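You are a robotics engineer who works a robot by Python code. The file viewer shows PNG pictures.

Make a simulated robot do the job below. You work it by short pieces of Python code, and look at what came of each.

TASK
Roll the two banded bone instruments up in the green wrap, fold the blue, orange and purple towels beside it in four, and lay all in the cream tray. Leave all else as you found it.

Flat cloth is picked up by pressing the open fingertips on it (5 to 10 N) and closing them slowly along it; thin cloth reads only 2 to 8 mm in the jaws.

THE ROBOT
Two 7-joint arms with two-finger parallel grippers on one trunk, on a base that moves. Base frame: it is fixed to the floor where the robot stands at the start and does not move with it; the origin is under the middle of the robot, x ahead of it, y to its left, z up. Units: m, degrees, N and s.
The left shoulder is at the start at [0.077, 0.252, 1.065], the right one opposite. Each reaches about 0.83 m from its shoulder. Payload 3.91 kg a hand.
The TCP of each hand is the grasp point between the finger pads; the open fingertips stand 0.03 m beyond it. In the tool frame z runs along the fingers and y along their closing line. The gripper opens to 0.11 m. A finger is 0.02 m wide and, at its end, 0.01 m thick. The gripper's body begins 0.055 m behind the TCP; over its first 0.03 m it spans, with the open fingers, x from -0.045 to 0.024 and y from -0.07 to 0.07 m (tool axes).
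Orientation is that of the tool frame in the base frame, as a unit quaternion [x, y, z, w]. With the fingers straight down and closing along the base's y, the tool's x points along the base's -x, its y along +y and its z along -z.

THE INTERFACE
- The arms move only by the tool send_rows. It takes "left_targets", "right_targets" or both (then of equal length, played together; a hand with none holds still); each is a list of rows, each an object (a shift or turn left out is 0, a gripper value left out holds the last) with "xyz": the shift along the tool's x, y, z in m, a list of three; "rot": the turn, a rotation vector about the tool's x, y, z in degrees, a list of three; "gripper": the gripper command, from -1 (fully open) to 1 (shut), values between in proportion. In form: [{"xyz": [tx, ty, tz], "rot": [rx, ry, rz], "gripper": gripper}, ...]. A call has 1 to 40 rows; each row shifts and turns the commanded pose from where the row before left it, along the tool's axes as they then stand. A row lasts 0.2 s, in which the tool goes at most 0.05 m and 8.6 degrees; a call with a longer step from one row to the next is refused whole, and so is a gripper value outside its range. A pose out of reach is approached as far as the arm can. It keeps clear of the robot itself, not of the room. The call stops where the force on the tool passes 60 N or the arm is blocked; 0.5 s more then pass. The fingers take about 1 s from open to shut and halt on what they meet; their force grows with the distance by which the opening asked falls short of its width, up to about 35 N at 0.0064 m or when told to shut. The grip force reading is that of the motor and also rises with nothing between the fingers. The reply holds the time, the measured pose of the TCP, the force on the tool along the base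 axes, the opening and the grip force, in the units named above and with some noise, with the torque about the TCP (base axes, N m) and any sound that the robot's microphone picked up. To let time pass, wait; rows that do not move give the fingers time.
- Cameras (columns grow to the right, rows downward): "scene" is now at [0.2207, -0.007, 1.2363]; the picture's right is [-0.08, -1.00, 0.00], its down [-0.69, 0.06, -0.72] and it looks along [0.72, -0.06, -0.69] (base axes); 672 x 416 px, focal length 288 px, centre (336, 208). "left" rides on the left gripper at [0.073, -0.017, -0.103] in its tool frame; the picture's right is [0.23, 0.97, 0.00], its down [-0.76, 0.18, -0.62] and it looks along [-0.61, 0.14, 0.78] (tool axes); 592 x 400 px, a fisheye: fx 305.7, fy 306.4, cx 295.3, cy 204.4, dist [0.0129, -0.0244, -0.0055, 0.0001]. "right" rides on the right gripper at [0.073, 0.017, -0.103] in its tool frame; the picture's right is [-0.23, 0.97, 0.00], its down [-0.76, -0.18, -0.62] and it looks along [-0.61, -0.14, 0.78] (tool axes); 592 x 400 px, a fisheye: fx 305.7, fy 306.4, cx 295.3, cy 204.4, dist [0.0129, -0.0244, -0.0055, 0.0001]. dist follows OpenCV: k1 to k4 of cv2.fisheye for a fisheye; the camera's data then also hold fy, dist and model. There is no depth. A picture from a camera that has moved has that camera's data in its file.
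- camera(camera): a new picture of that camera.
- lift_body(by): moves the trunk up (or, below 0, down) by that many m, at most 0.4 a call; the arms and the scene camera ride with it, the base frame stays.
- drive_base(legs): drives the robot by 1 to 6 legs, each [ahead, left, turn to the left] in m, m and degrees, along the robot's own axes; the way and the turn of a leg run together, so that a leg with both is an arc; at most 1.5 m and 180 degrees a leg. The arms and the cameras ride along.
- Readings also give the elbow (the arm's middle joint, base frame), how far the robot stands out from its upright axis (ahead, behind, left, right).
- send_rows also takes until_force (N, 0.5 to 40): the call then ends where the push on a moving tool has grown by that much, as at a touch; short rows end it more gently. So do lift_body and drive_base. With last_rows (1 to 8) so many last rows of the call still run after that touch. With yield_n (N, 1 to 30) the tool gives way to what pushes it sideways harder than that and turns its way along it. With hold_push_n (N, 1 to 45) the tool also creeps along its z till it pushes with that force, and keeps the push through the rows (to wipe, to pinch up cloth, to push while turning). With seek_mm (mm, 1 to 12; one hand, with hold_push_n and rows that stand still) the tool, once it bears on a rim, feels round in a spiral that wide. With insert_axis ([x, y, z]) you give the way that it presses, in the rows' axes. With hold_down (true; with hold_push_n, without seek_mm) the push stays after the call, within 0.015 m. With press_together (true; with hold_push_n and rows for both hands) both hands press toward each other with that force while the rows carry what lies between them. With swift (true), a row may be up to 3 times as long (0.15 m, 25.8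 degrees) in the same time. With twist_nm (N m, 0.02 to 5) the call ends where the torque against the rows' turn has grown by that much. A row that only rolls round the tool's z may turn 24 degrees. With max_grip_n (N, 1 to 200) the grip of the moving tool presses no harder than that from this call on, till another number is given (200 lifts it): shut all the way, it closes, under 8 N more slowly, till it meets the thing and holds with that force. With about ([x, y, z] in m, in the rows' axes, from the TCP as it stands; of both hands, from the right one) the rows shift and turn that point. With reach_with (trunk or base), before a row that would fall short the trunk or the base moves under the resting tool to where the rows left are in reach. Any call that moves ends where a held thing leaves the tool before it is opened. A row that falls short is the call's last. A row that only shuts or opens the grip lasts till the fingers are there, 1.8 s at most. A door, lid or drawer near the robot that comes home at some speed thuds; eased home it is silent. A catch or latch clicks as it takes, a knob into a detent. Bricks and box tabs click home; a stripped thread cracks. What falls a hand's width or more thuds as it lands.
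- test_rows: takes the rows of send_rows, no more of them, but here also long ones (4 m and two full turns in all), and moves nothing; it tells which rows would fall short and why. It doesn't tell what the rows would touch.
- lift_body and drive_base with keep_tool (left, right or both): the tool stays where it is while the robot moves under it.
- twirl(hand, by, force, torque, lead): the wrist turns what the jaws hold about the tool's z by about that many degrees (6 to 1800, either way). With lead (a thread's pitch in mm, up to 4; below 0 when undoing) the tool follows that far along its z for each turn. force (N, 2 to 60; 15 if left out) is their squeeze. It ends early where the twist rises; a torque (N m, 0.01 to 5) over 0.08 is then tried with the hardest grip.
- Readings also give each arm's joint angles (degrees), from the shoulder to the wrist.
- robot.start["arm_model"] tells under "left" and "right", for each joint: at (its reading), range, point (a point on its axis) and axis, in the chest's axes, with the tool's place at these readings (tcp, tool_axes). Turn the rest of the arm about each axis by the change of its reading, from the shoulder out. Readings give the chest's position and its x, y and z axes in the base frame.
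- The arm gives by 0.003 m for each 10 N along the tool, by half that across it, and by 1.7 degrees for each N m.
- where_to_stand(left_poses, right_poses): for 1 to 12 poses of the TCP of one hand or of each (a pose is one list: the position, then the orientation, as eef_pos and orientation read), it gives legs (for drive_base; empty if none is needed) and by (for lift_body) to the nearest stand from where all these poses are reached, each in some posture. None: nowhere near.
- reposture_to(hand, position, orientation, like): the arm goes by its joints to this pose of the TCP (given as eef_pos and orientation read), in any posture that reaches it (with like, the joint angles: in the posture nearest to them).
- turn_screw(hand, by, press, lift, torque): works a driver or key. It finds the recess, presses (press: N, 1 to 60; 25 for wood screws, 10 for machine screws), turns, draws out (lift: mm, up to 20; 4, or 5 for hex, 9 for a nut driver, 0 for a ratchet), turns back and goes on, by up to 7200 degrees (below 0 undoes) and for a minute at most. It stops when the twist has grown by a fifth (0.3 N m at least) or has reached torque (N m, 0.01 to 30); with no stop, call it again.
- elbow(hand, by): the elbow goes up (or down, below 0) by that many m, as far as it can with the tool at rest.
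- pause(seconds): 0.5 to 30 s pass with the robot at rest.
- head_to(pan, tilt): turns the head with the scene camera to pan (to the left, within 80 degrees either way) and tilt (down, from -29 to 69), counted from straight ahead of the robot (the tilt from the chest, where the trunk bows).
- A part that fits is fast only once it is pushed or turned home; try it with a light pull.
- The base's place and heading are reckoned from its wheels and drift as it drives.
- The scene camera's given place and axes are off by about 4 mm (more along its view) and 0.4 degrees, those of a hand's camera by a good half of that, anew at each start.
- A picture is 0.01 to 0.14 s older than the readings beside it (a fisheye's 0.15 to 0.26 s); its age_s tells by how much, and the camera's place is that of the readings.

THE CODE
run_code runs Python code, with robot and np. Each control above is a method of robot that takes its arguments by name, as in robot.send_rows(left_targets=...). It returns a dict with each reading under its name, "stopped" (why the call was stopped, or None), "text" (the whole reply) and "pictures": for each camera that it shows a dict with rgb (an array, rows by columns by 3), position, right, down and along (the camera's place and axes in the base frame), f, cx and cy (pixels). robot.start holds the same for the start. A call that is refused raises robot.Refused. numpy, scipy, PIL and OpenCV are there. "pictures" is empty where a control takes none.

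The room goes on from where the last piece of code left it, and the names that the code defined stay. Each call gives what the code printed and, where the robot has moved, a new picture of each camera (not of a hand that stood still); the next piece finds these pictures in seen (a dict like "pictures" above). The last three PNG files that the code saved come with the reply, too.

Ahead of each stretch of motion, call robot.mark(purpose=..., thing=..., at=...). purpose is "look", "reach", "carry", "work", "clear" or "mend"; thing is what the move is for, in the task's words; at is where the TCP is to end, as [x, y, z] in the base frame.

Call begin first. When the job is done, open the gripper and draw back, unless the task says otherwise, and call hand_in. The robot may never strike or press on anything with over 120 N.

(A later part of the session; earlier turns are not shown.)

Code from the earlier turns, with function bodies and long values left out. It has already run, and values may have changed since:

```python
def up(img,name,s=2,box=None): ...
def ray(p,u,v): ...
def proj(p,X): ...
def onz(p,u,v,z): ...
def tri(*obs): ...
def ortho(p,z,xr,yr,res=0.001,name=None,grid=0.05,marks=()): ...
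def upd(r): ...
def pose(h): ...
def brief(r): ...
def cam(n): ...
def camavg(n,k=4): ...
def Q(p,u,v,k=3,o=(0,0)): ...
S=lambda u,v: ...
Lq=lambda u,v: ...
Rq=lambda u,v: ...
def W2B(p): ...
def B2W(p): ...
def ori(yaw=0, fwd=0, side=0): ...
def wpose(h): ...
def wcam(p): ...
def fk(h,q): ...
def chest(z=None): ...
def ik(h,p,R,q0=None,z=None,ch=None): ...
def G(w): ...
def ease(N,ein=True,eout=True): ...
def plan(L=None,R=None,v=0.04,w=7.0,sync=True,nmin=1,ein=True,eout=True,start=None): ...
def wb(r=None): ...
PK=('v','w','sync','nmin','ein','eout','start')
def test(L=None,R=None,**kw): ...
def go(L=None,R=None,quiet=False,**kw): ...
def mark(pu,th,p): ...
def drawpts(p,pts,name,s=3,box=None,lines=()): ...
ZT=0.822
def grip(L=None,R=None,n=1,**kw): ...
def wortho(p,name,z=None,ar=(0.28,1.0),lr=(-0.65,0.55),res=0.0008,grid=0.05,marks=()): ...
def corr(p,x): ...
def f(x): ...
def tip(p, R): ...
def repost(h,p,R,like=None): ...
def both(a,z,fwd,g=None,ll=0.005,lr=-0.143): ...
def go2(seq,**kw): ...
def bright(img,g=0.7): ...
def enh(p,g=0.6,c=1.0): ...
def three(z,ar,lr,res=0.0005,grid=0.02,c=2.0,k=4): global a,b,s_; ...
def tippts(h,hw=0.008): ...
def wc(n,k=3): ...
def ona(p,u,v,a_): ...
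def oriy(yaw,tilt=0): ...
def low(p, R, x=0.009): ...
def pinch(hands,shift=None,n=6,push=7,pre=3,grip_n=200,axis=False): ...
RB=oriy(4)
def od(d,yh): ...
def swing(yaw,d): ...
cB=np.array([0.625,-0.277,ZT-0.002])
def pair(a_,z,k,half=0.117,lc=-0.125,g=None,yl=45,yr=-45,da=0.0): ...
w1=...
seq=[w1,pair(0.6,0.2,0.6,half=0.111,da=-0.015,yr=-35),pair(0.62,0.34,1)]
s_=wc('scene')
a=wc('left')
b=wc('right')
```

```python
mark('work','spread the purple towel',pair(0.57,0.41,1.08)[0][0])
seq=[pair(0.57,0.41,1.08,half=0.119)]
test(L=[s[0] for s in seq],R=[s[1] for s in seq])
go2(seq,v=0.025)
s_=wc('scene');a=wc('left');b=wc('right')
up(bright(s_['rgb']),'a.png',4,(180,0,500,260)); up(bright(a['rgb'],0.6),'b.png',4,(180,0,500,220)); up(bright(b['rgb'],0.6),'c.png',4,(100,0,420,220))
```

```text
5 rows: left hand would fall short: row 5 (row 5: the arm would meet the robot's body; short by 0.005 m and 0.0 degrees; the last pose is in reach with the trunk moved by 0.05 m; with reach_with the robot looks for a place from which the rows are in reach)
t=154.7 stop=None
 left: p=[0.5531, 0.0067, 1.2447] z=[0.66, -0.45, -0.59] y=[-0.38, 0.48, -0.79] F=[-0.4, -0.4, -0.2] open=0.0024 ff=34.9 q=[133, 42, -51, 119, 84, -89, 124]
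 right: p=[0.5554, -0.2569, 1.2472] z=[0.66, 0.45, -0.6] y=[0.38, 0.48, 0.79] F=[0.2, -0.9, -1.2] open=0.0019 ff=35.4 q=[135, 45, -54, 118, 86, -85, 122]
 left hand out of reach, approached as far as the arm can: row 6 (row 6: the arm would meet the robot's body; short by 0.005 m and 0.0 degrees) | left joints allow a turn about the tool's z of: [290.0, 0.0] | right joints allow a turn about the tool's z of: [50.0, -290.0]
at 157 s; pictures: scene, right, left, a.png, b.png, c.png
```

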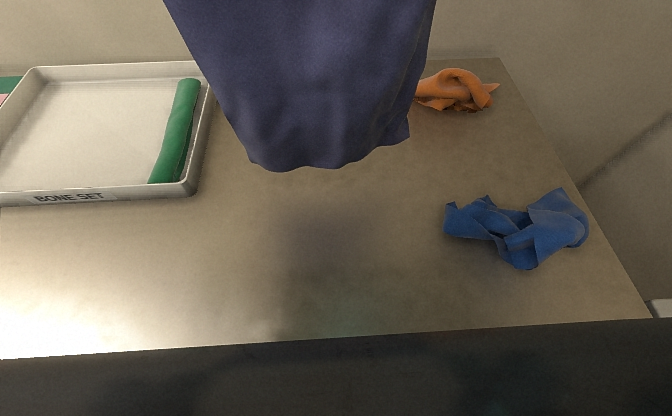

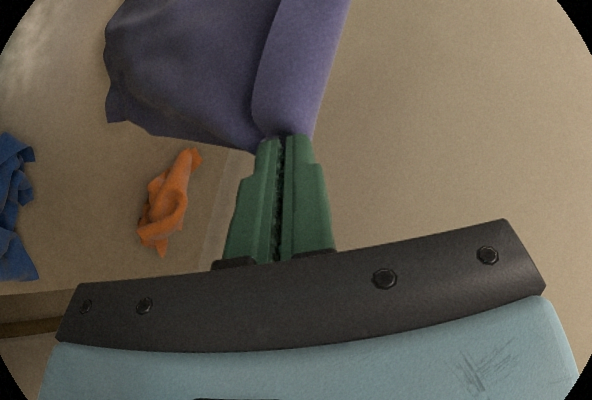

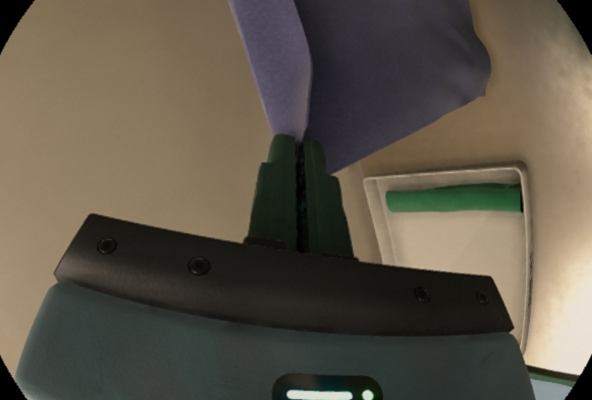

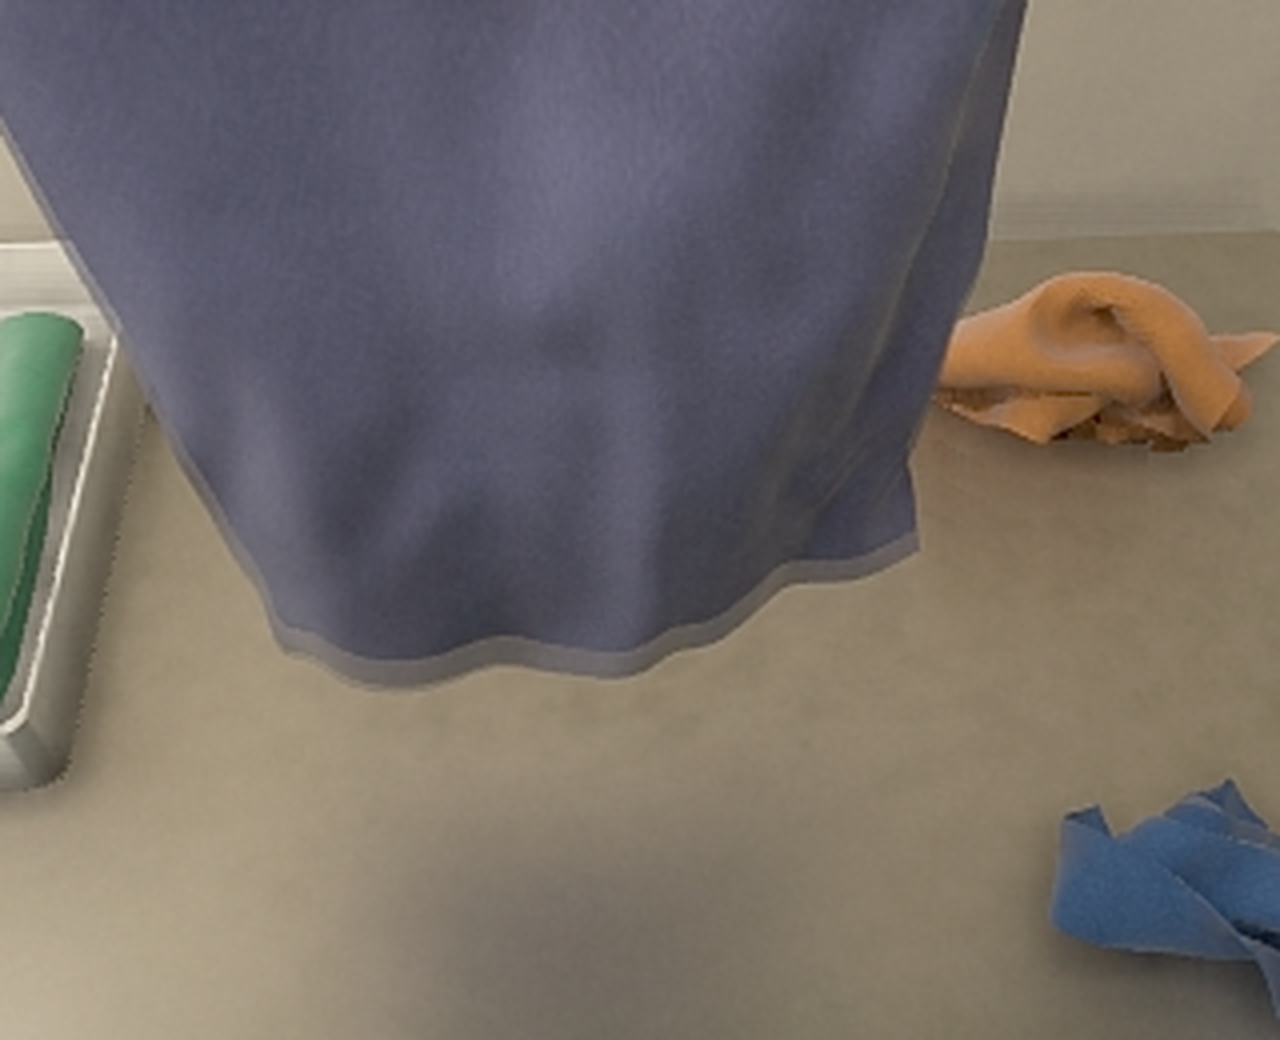

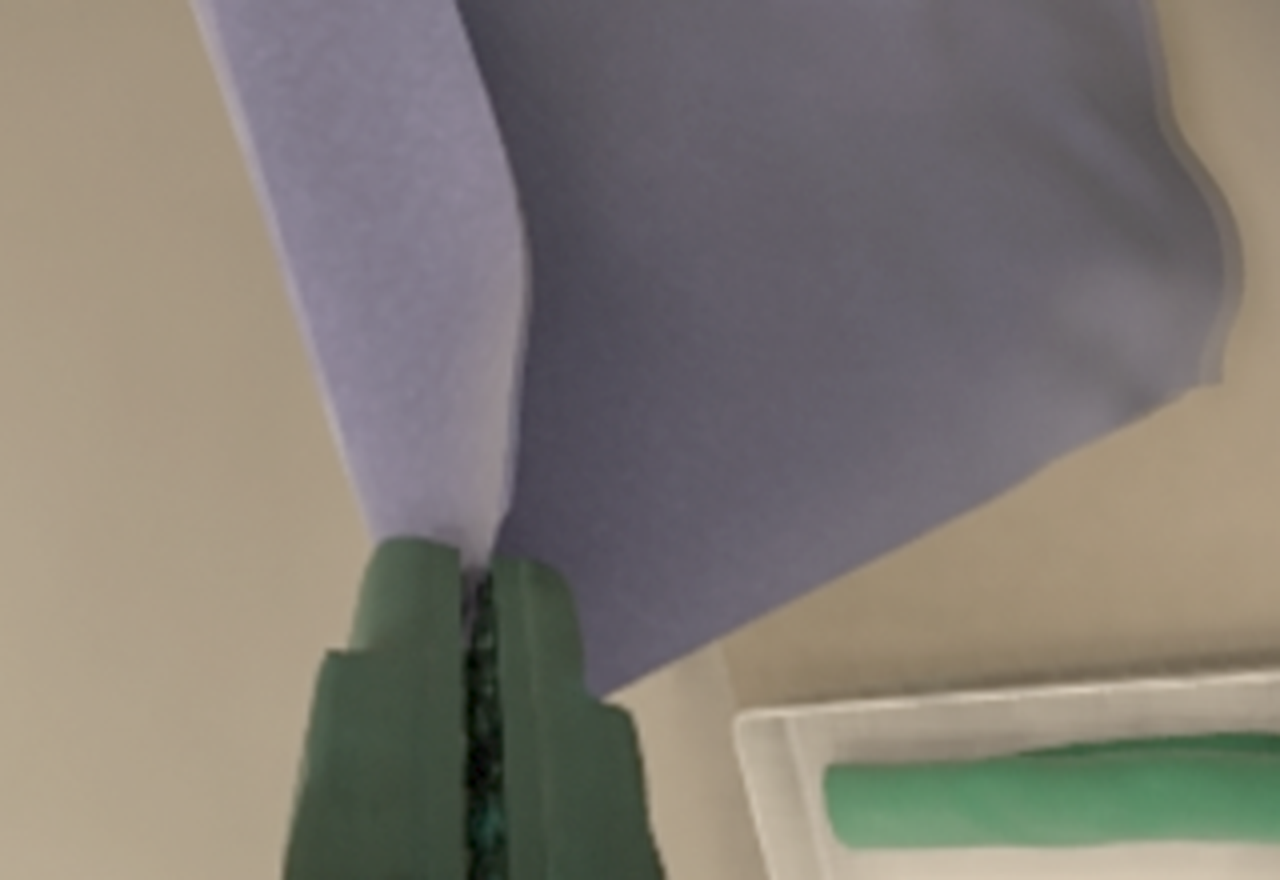

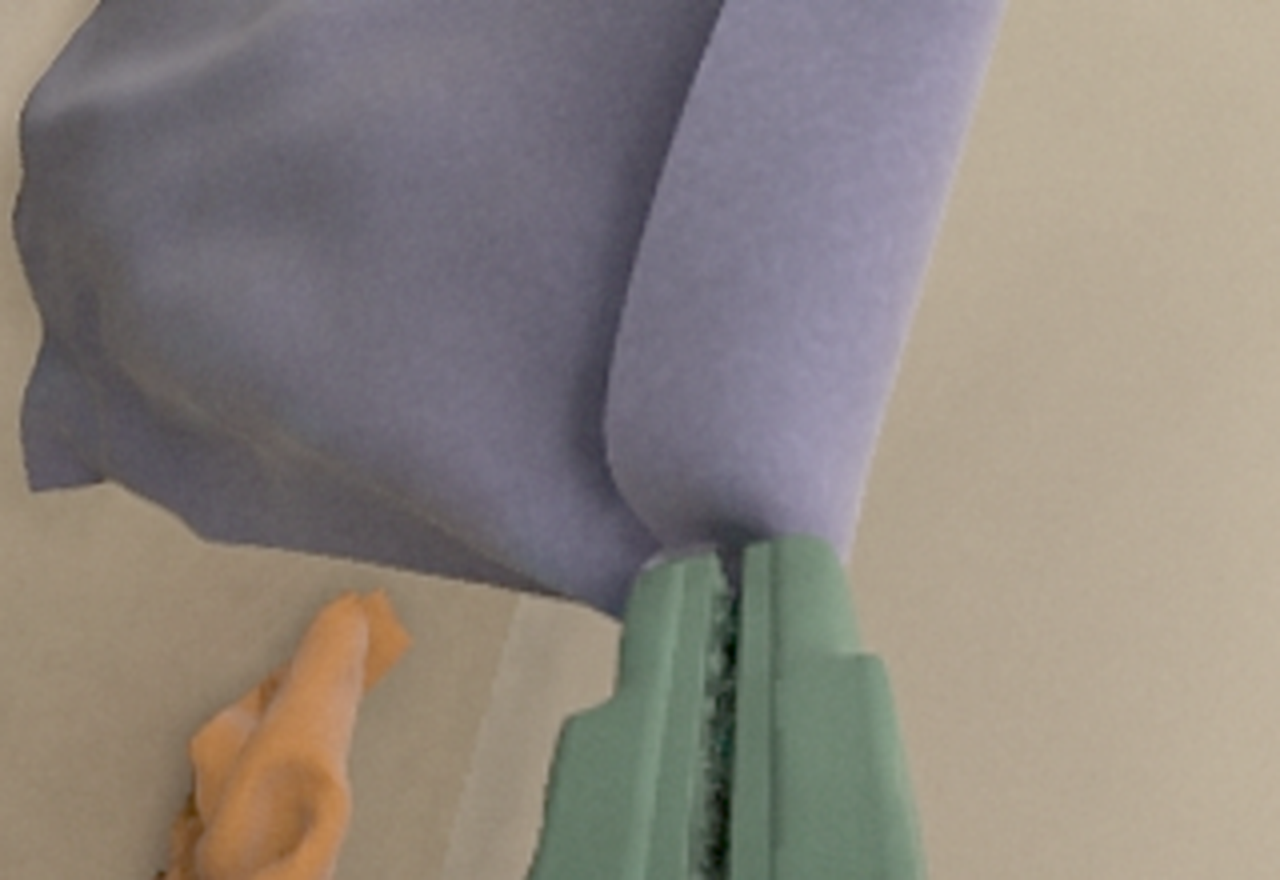

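```python
def ok(L=None,R=None,**kw):
    rows,_=plan(L,R,**{k:kw[k] for k in kw if k in PK}); rows={k:x[:40] for k,x in rows.items()}
    t=robot.test_rows(**rows)['text']
    if 'every row' not in t: print('TEST:',t)
    return 'every row' in t
def sgo(L=None,R=None,**kw):
    if not ok(L,R,**kw): raise RuntimeError('not in reach; nothing moved')
    return go(L,R,**kw)
def sgo2(seq,**kw): return sgo(L=[s[0] for s in seq],R=[s[1] for s in seq],**kw)
s_=wc('scene',1);a=wc('left',1);b=wc('right',1)
up(bright(s_['rgb']),'a.png',4,(180,0,500,260)); up(bright(a['rgb'],0.6),'b.png',4,(280,0,540,200)); up(bright(b['rgb'],0.6),'c.png',4,(60,0,320,200))
```

```text
at 157 s; pictures: a.png, b.png, c.png
```

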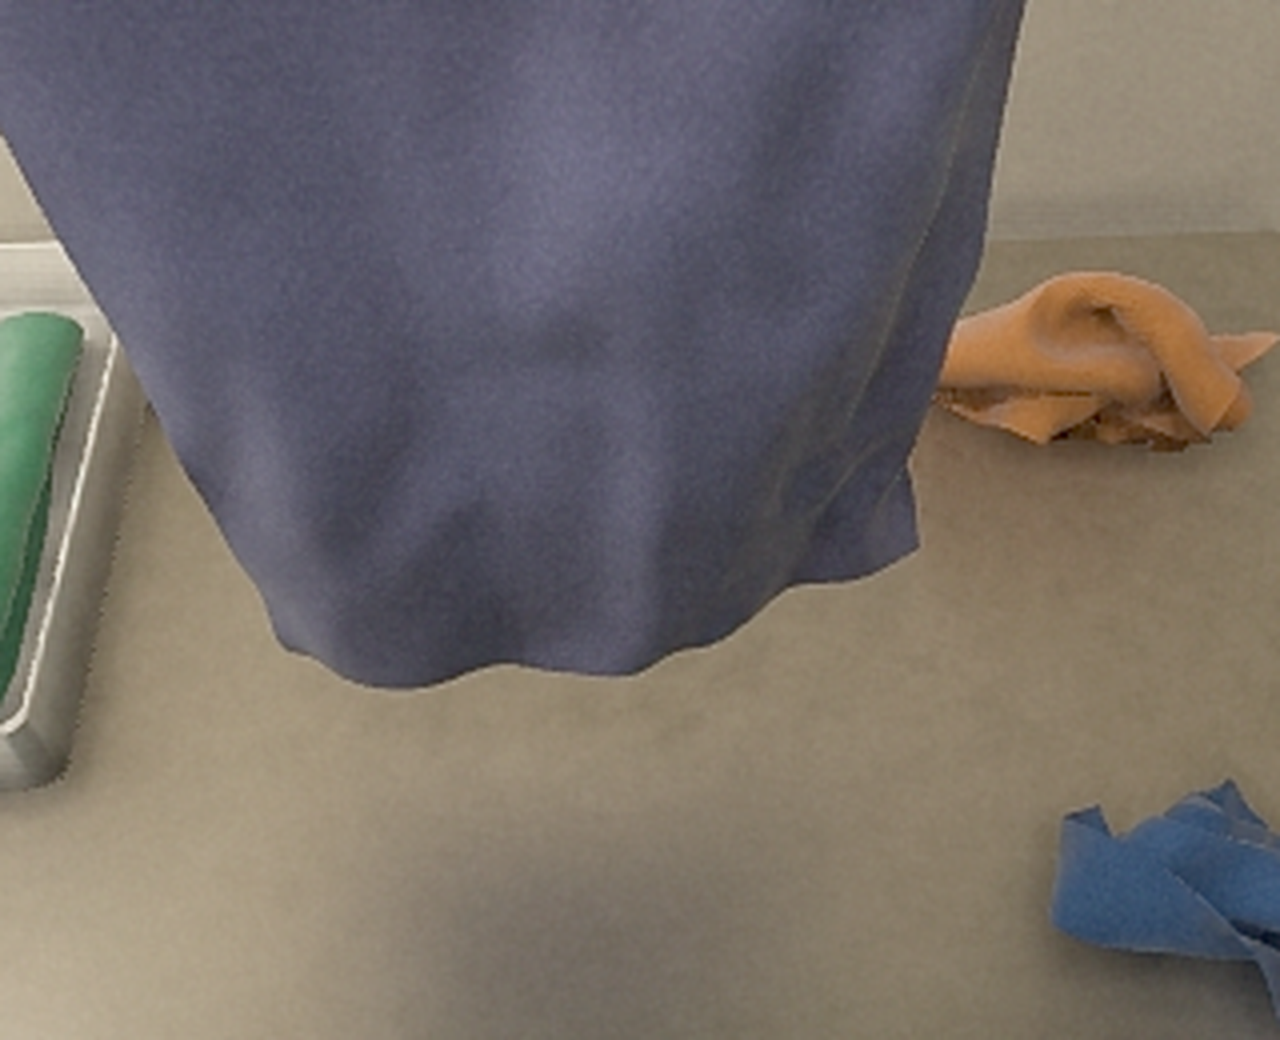

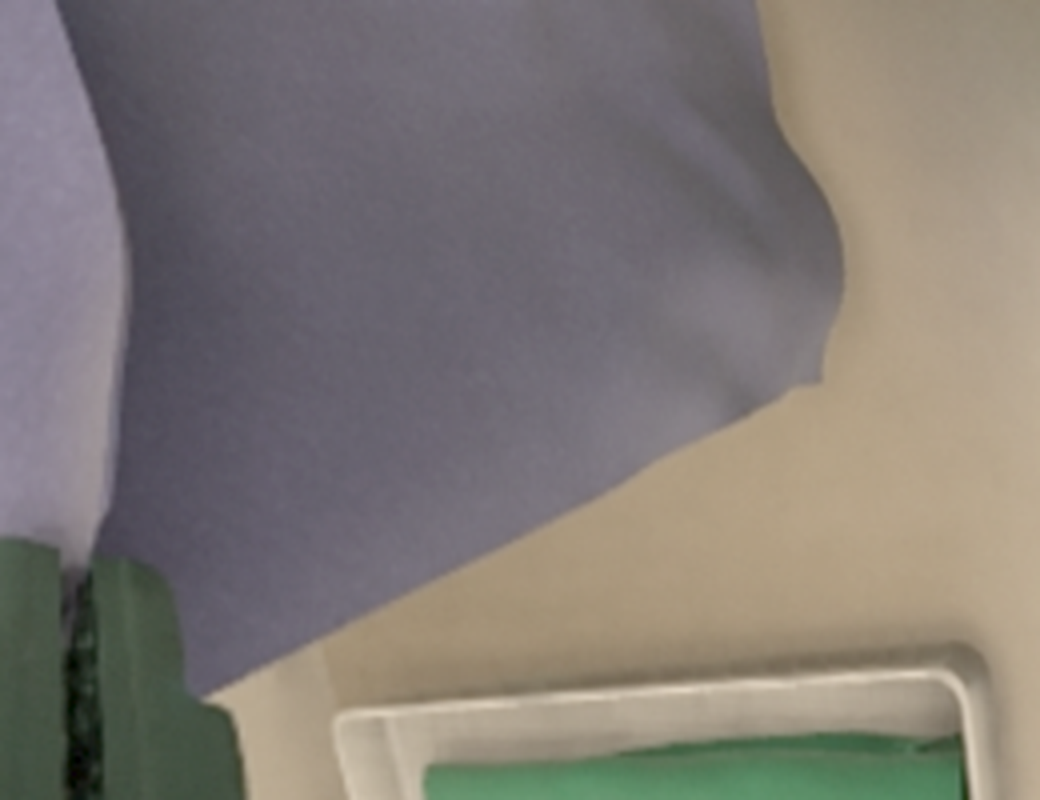

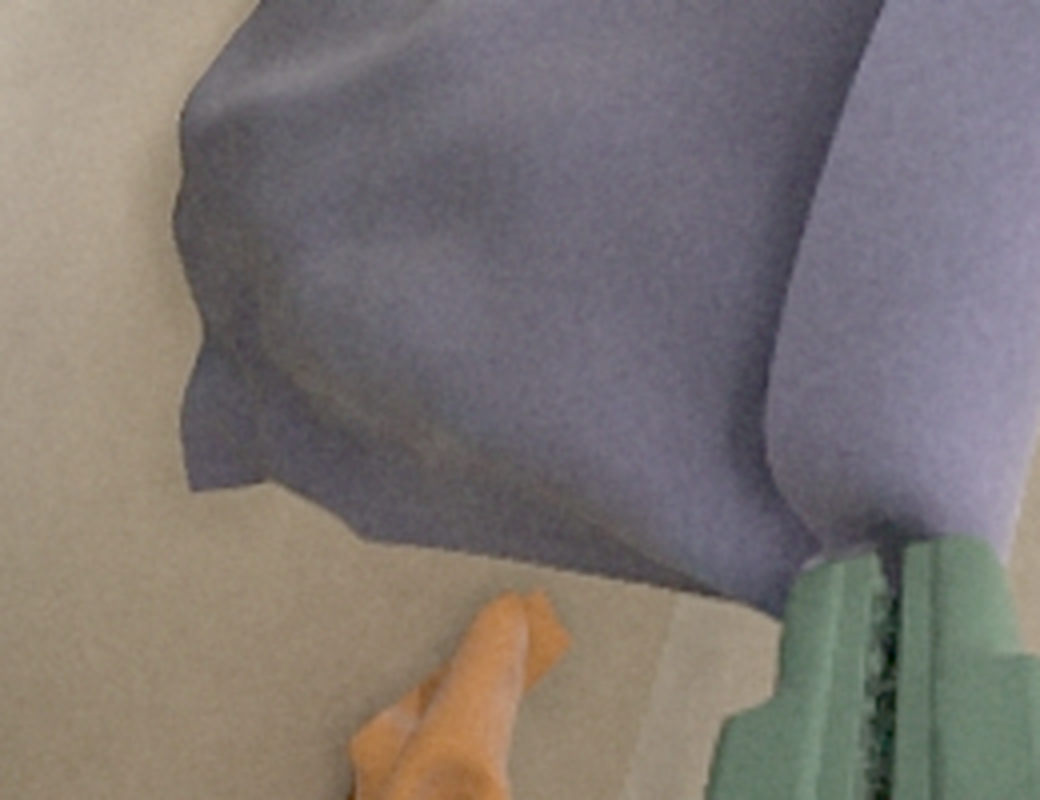

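```python
print(tri((s_,180+283/4,648/4),(a,280+821/4,383/4)),tri((s_,180+919/4,546/4),(b,60+191/4,491/4)))
def tp(h):
    p,Rr=wpose(h); return p+Rr.apply([0,0,0.03])
print(tp('left').round(3),tp('right').round(3),s_['position'])
```

```text
(array([ 0.6072, -0.0114,  0.8689]), [0.0014, 0.0014]) (array([ 0.6082, -0.273 ,  0.9149]), [0.0041, 0.0041])
[ 0.573 -0.007  1.227] [ 0.575 -0.243  1.229] [ 0.28289029 -0.13194127  1.25542854]
at 157 s; pictures: none, as the robot has not moved
```

```python
kw=dict(half=0.119,lc=-0.10)
seq=[pair(0.61,0.365,1.05,half=0.119,lc=-0.11),pair(0.68,0.31,1,**kw),pair(0.76,0.235,1,**kw),pair(0.82,0.145,1,**kw)]
mark('work','fold the purple towel in half',seq[-1][0][0])
sgo2(seq,v=0.025)
s_=wc('scene');a=wc('left');b=wc('right')
wortho(enh(s_,0.8,1.5),'a.png',z=ZT+0.003,ar=(0.5,0.9),lr=(-0.35,0.15),res=0.0004,grid=0.02);
```

```text
t=160.4 stop=None
 left: p=[0.8018, 0.0325, 0.9876] z=[0.62, -0.42, -0.66] y=[-0.43, 0.52, -0.73] F=[-0.3, -1.0, 0.2] open=0.0024 ff=35.2 q=[107, 34, -63, 82, 67, -59, 90]
 right: p=[0.8083, -0.2311, 0.9864] z=[0.62, 0.42, -0.66] y=[0.43, 0.52, 0.74] F=[0.0, -0.5, -1.1] open=0.0019 ff=35.0 q=[110, 28, -69, 78, 67, -56, 93]
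 left joints allow a turn about the tool's z of: [270.0, -130.0] | right joints allow a turn about the tool's z of: [120.0, -270.0]
at 161 s; pictures: scene, right, left, a.png
```

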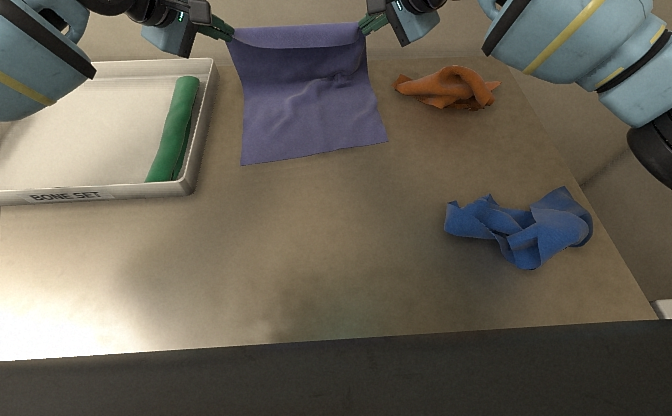

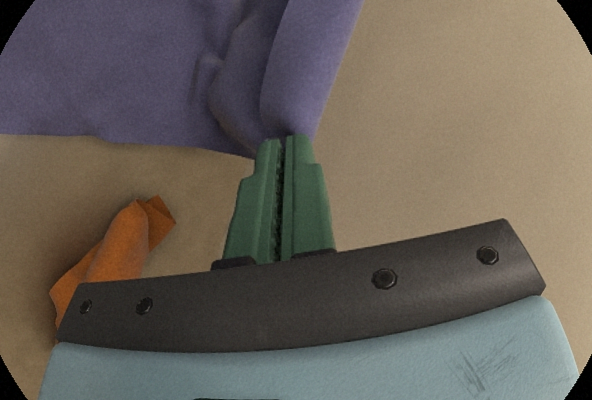

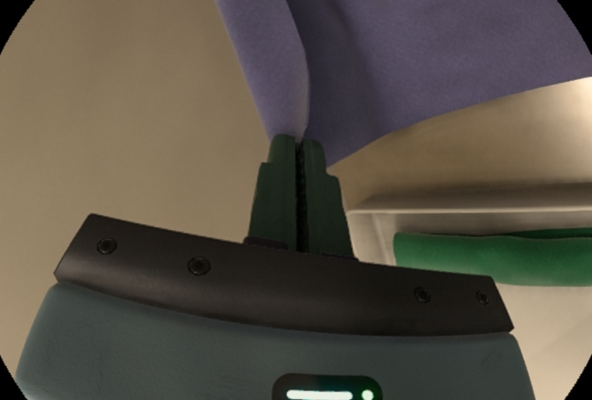

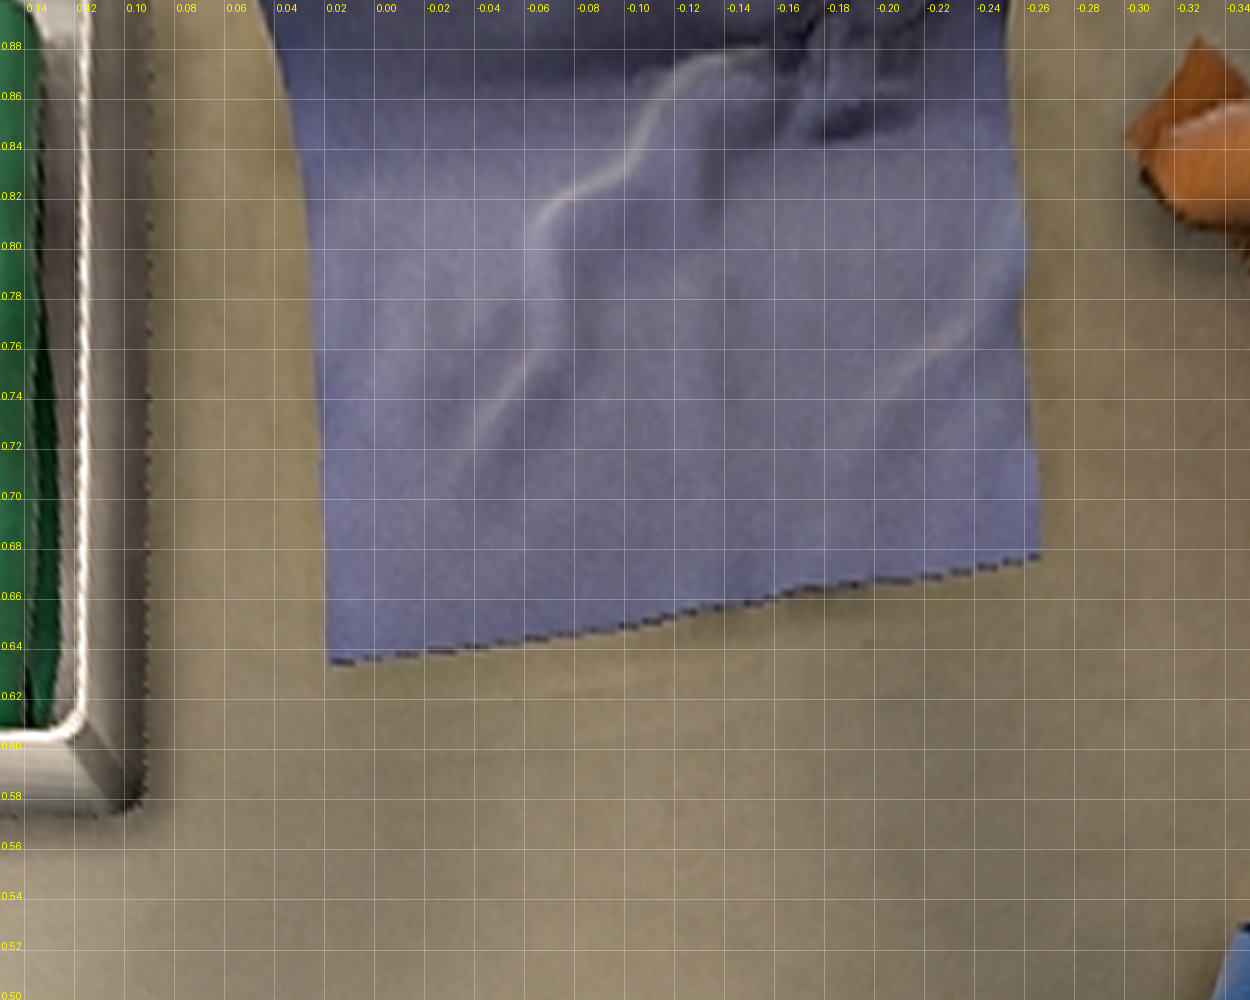

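```python
def one(side,p,k,yaw,g=None):
    s=-1 if side=='L' else 1
    d=np.array([0.62*k,s*0.42*k,-np.sqrt(max(1-(0.62*k)**2-(0.42*k)**2,0.01))])
    R_=swing(yaw,d); return (tip([p[0],p[1],ZT+p[2]],R_),R_,g)
Lw=[one('L',(0.765,0.014,0.148),0.8,47),one('L',(0.70,0.007,0.108),0.45,50),one('L',(0.666,0.002,0.05),0.12,52),one('L',(0.655,0.001,0.016),0,53)]
Rw=[one('R',(0.805,-0.221,0.132),0.85,-43),one('R',(0.755,-0.226,0.09),0.5,-40),one('R',(0.727,-0.229,0.045),0.15,-38),one('R',(0.718,-0.23,0.014),0,-37)]
mark('work','fold the purple towel in half',Lw[-1][0])
sgo(L=Lw,R=Rw,v=0.02,w=5)
s_=wc('scene');a=wc('left');b=wc('right')
up(bright(s_['rgb']),'a.png',6,(200,30,430,200)); up(bright(a['rgb'],0.6),'b.png',2.5,(0,0,592,280)); up(bright(b['rgb'],0.6),'c.png',2.5,(0,0,592,280))
```

```text
t=164.0 stop=None
 left: p=[0.6547, 0.0008, 0.868] z=[-0.0, -0.0, -1.0] y=[-0.8, 0.6, 0.0] F=[0.9, -1.2, 0.0] open=0.0024 ff=35.3 q=[108, 25, -77, 85, 78, -97, 112]
 right: p=[0.7178, -0.2306, 0.8662] z=[-0.0, 0.0, -1.0] y=[0.6, 0.8, 0.0] F=[-0.9, 1.1, -0.3] open=0.0019 ff=34.8 q=[114, 15, -83, 62, 82, -92, 83]
 left joints allow a turn about the tool's z of: [280.0, -60.0] | right joints allow a turn about the tool's z of: [90.0, -250.0]
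at 164 s; pictures: scene, right, left, a.png, b.png, c.png
```

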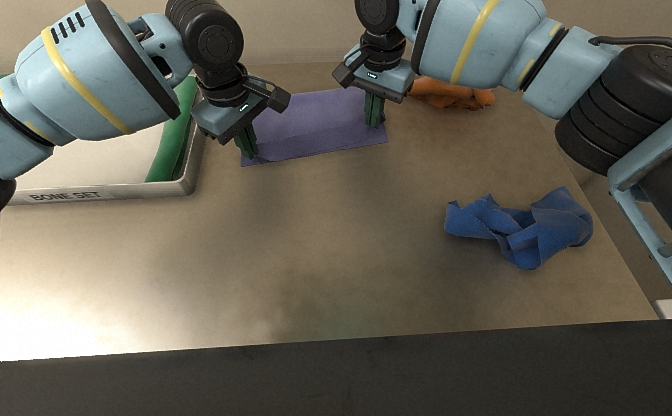

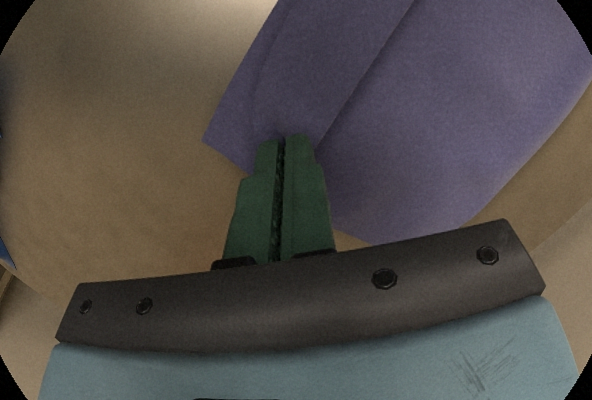

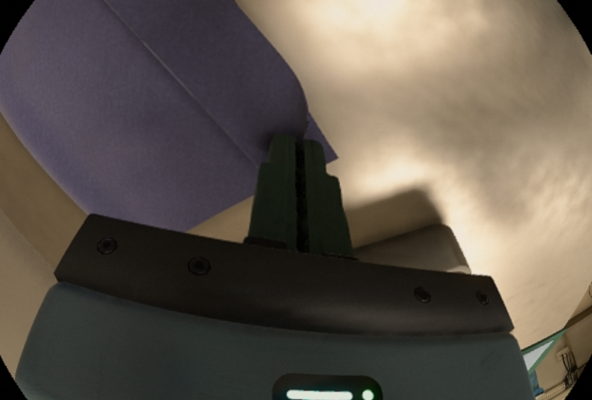

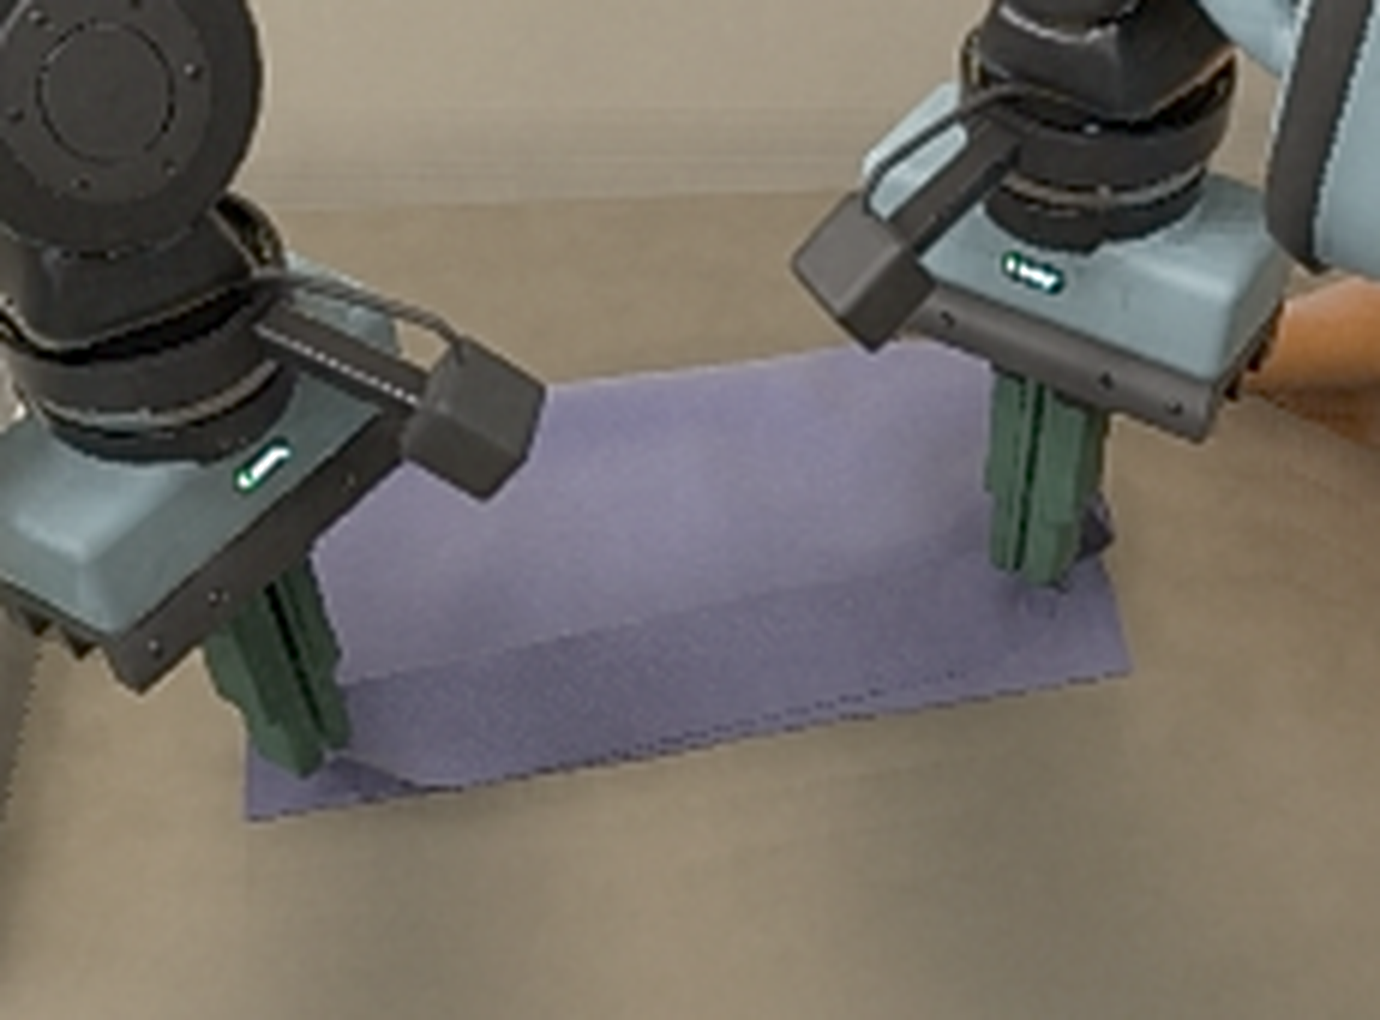

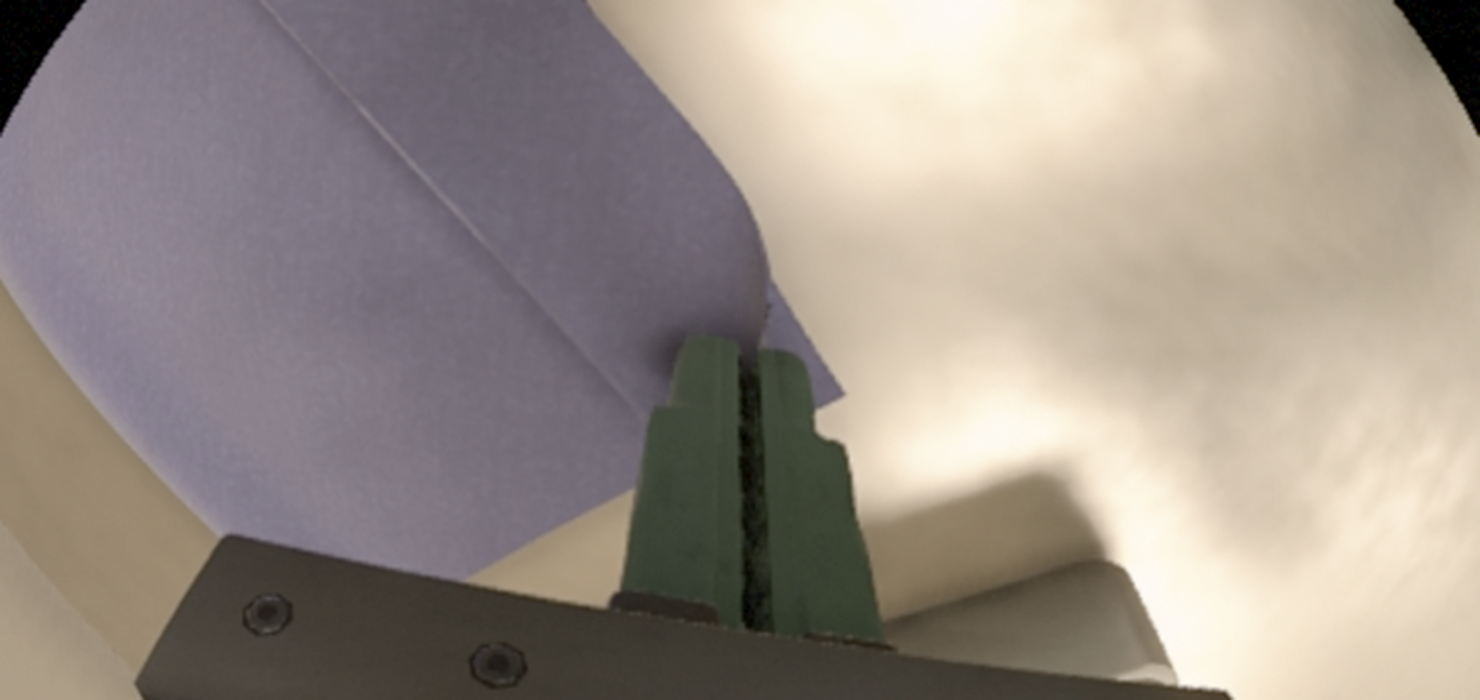

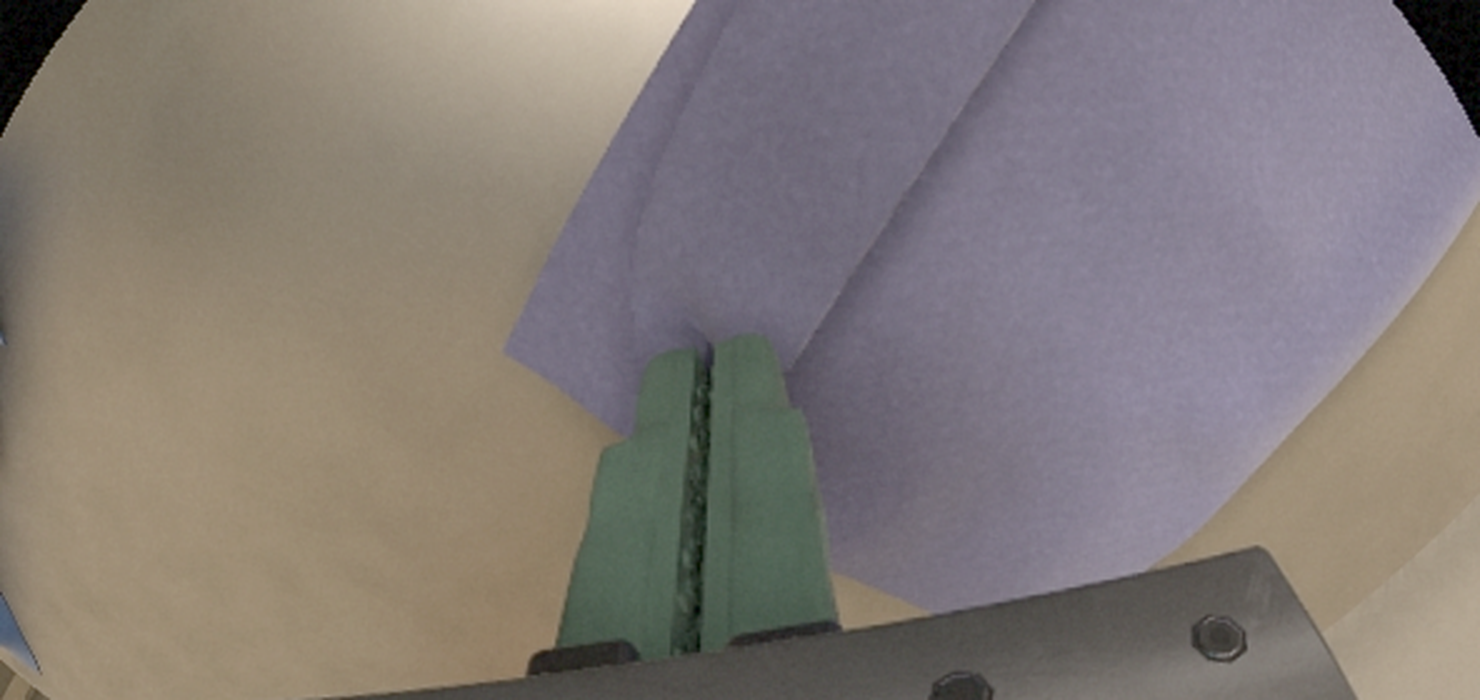

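```python
pl,Rl=wpose('left');pr,Rr_=wpose('right')
mark('clear','purple towel',pl+[0,0,0.07])
go(L=[(pl+[0,0,-0.008],Rl)],R=[(pr+[-0.004,-0.003,-0.009],Rr_)],v=0.006,quiet=True,until_force=3)
pl,Rl=wpose('left');pr,Rr_=wpose('right')
go(L=[(pl+[0,0,0.004],Rl,0.035),(pl+[0.005,-0.005,0.05],Rl,0.05),([0.70,-0.06,0.95],ori(20),0.06)],
   R=[(pr+[0,0,0.004],Rr_,0.04),(pr+[0,-0.01,0.055],Rr_,0.05),([0.72,-0.37,0.99],ori(-10),0.05)],v=0.03,w=8)
s_=wc('scene');a=wc('left');b=wc('right')
kw=dict(z=ZT+0.006,ar=(0.58,0.92),lr=(-0.32,0.1),res=0.0004,grid=0.02)
wortho(enh(s_,0.8,1.8),'a.png',**kw);wortho(enh(a,0.7,1.8),'b.png',**kw);
```

```text
t=168.3 stop=None
 left: p=[0.7, -0.06, 0.9494] z=[-0.0, 0.0, -1.0] y=[-0.35, 0.94, 0.0] F=[0.0, 0.1, 0.0] open=0.0586 ff=0.0 q=[118, 10, -76, 64, 82, -102, 73]
 right: p=[0.7199, -0.3698, 0.9913] z=[0.0, -0.0, -1.0] y=[0.17, 0.99, -0.0] F=[0.0, -0.3, 0.0] open=0.049 ff=0.0 q=[123, 30, -77, 66, 86, -104, 45]
 left joints allow a turn about the tool's z of: [240.0, -100.0] | right joints allow a turn about the tool's z of: [130.0, -210.0]
at 168 s; pictures: scene, right, left, a.png, b.png
```

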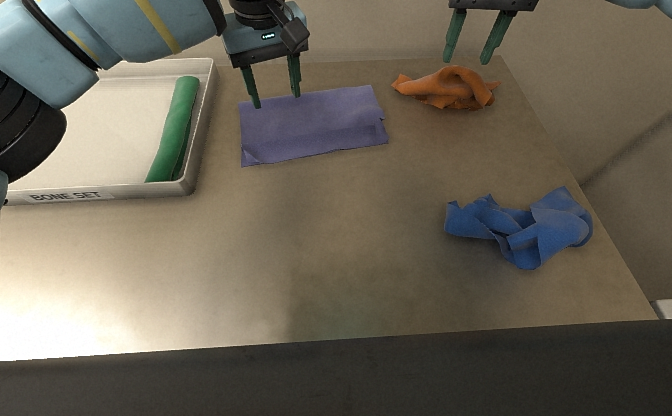

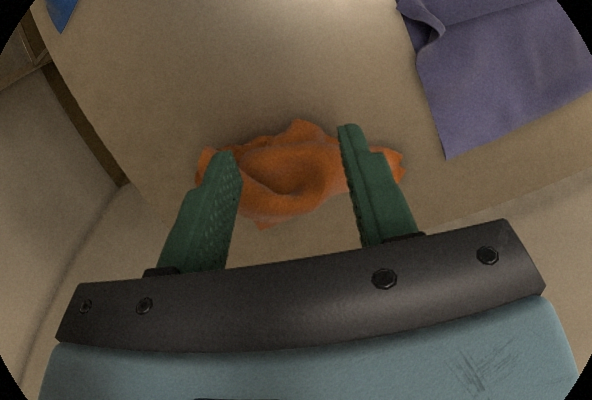

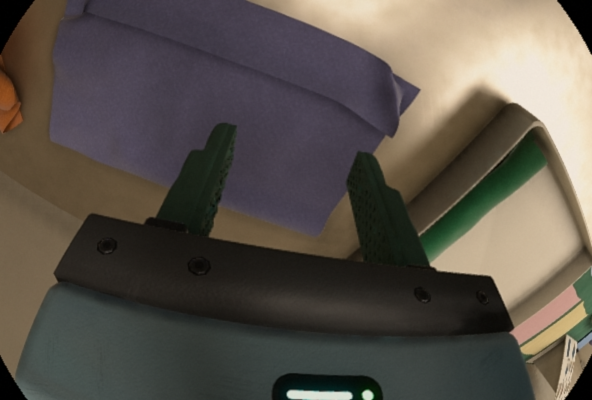

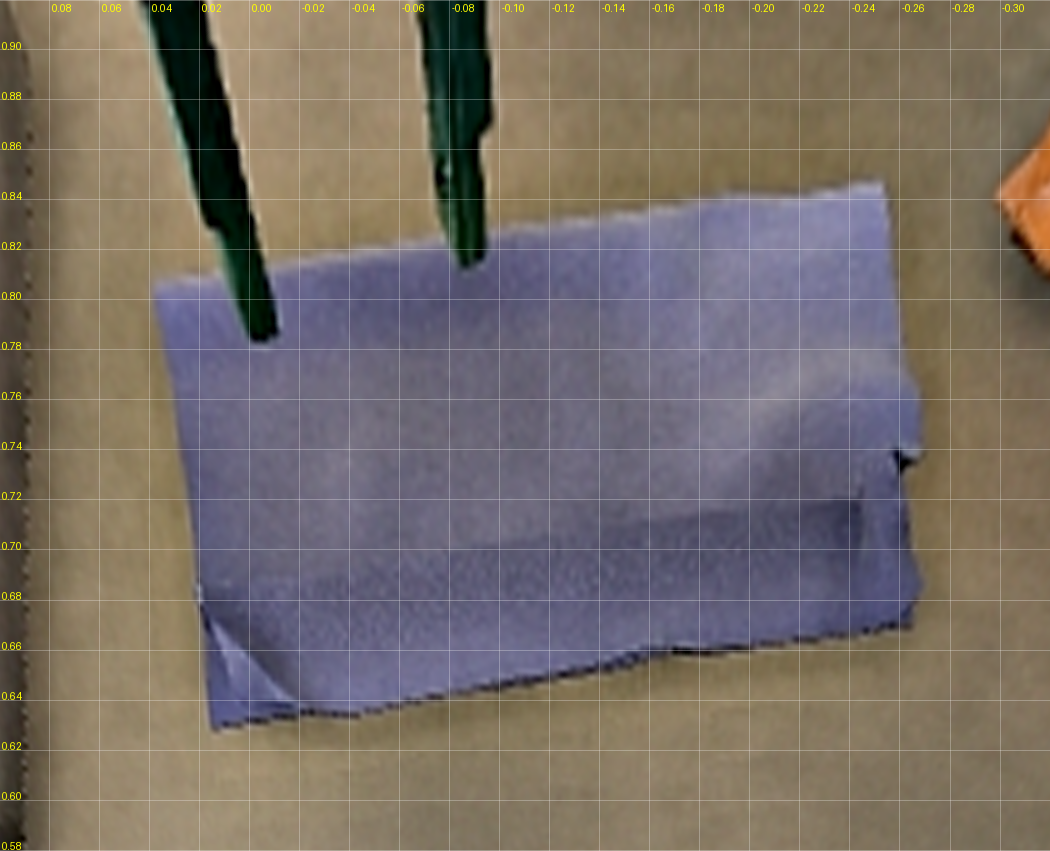

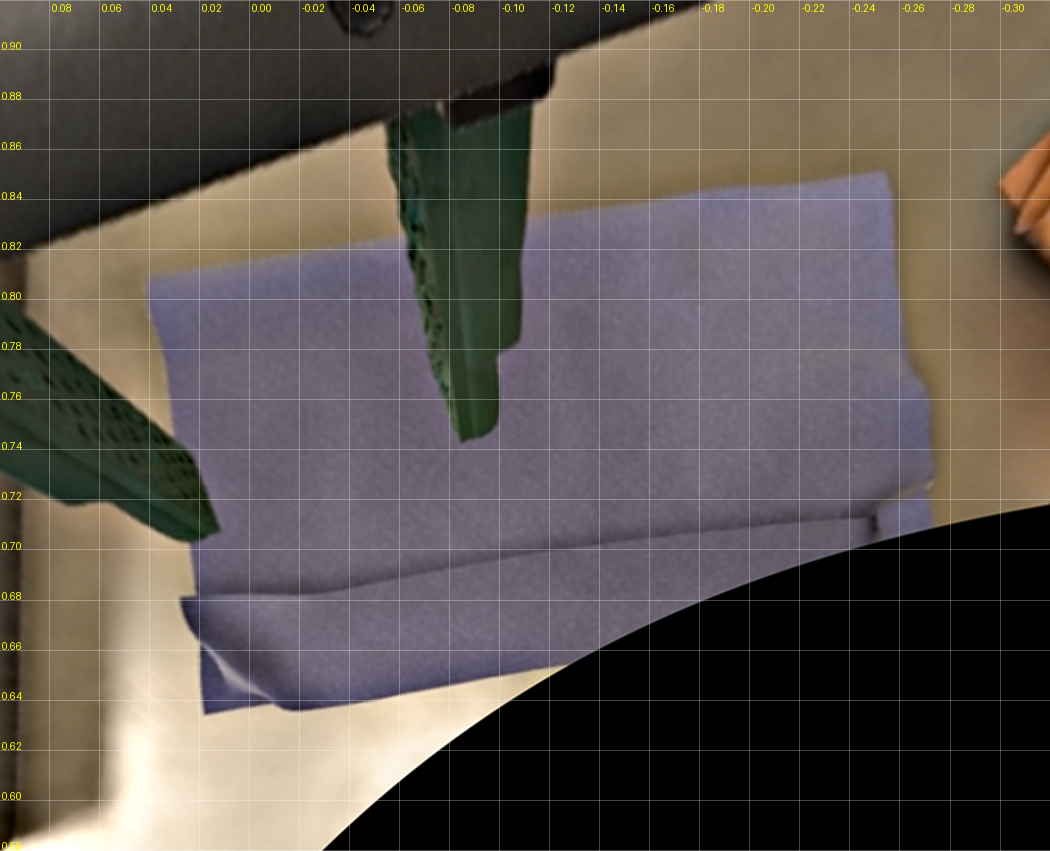

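```python
s_=wc('scene',6);a=wc('left',6);b=wc('right',6)
up(enh(b,0.6,1.5)['rgb'],'a.png',8,(380,0,560,130)); up(enh(a,0.6,1.5)['rgb'],'b.png',8,(290,30,450,170)); up(enh(s_,0.7,1.5)['rgb'],'c.png',9,(230,75,400,180))
```

```text
at 168 s; pictures: a.png, b.png, c.png
```

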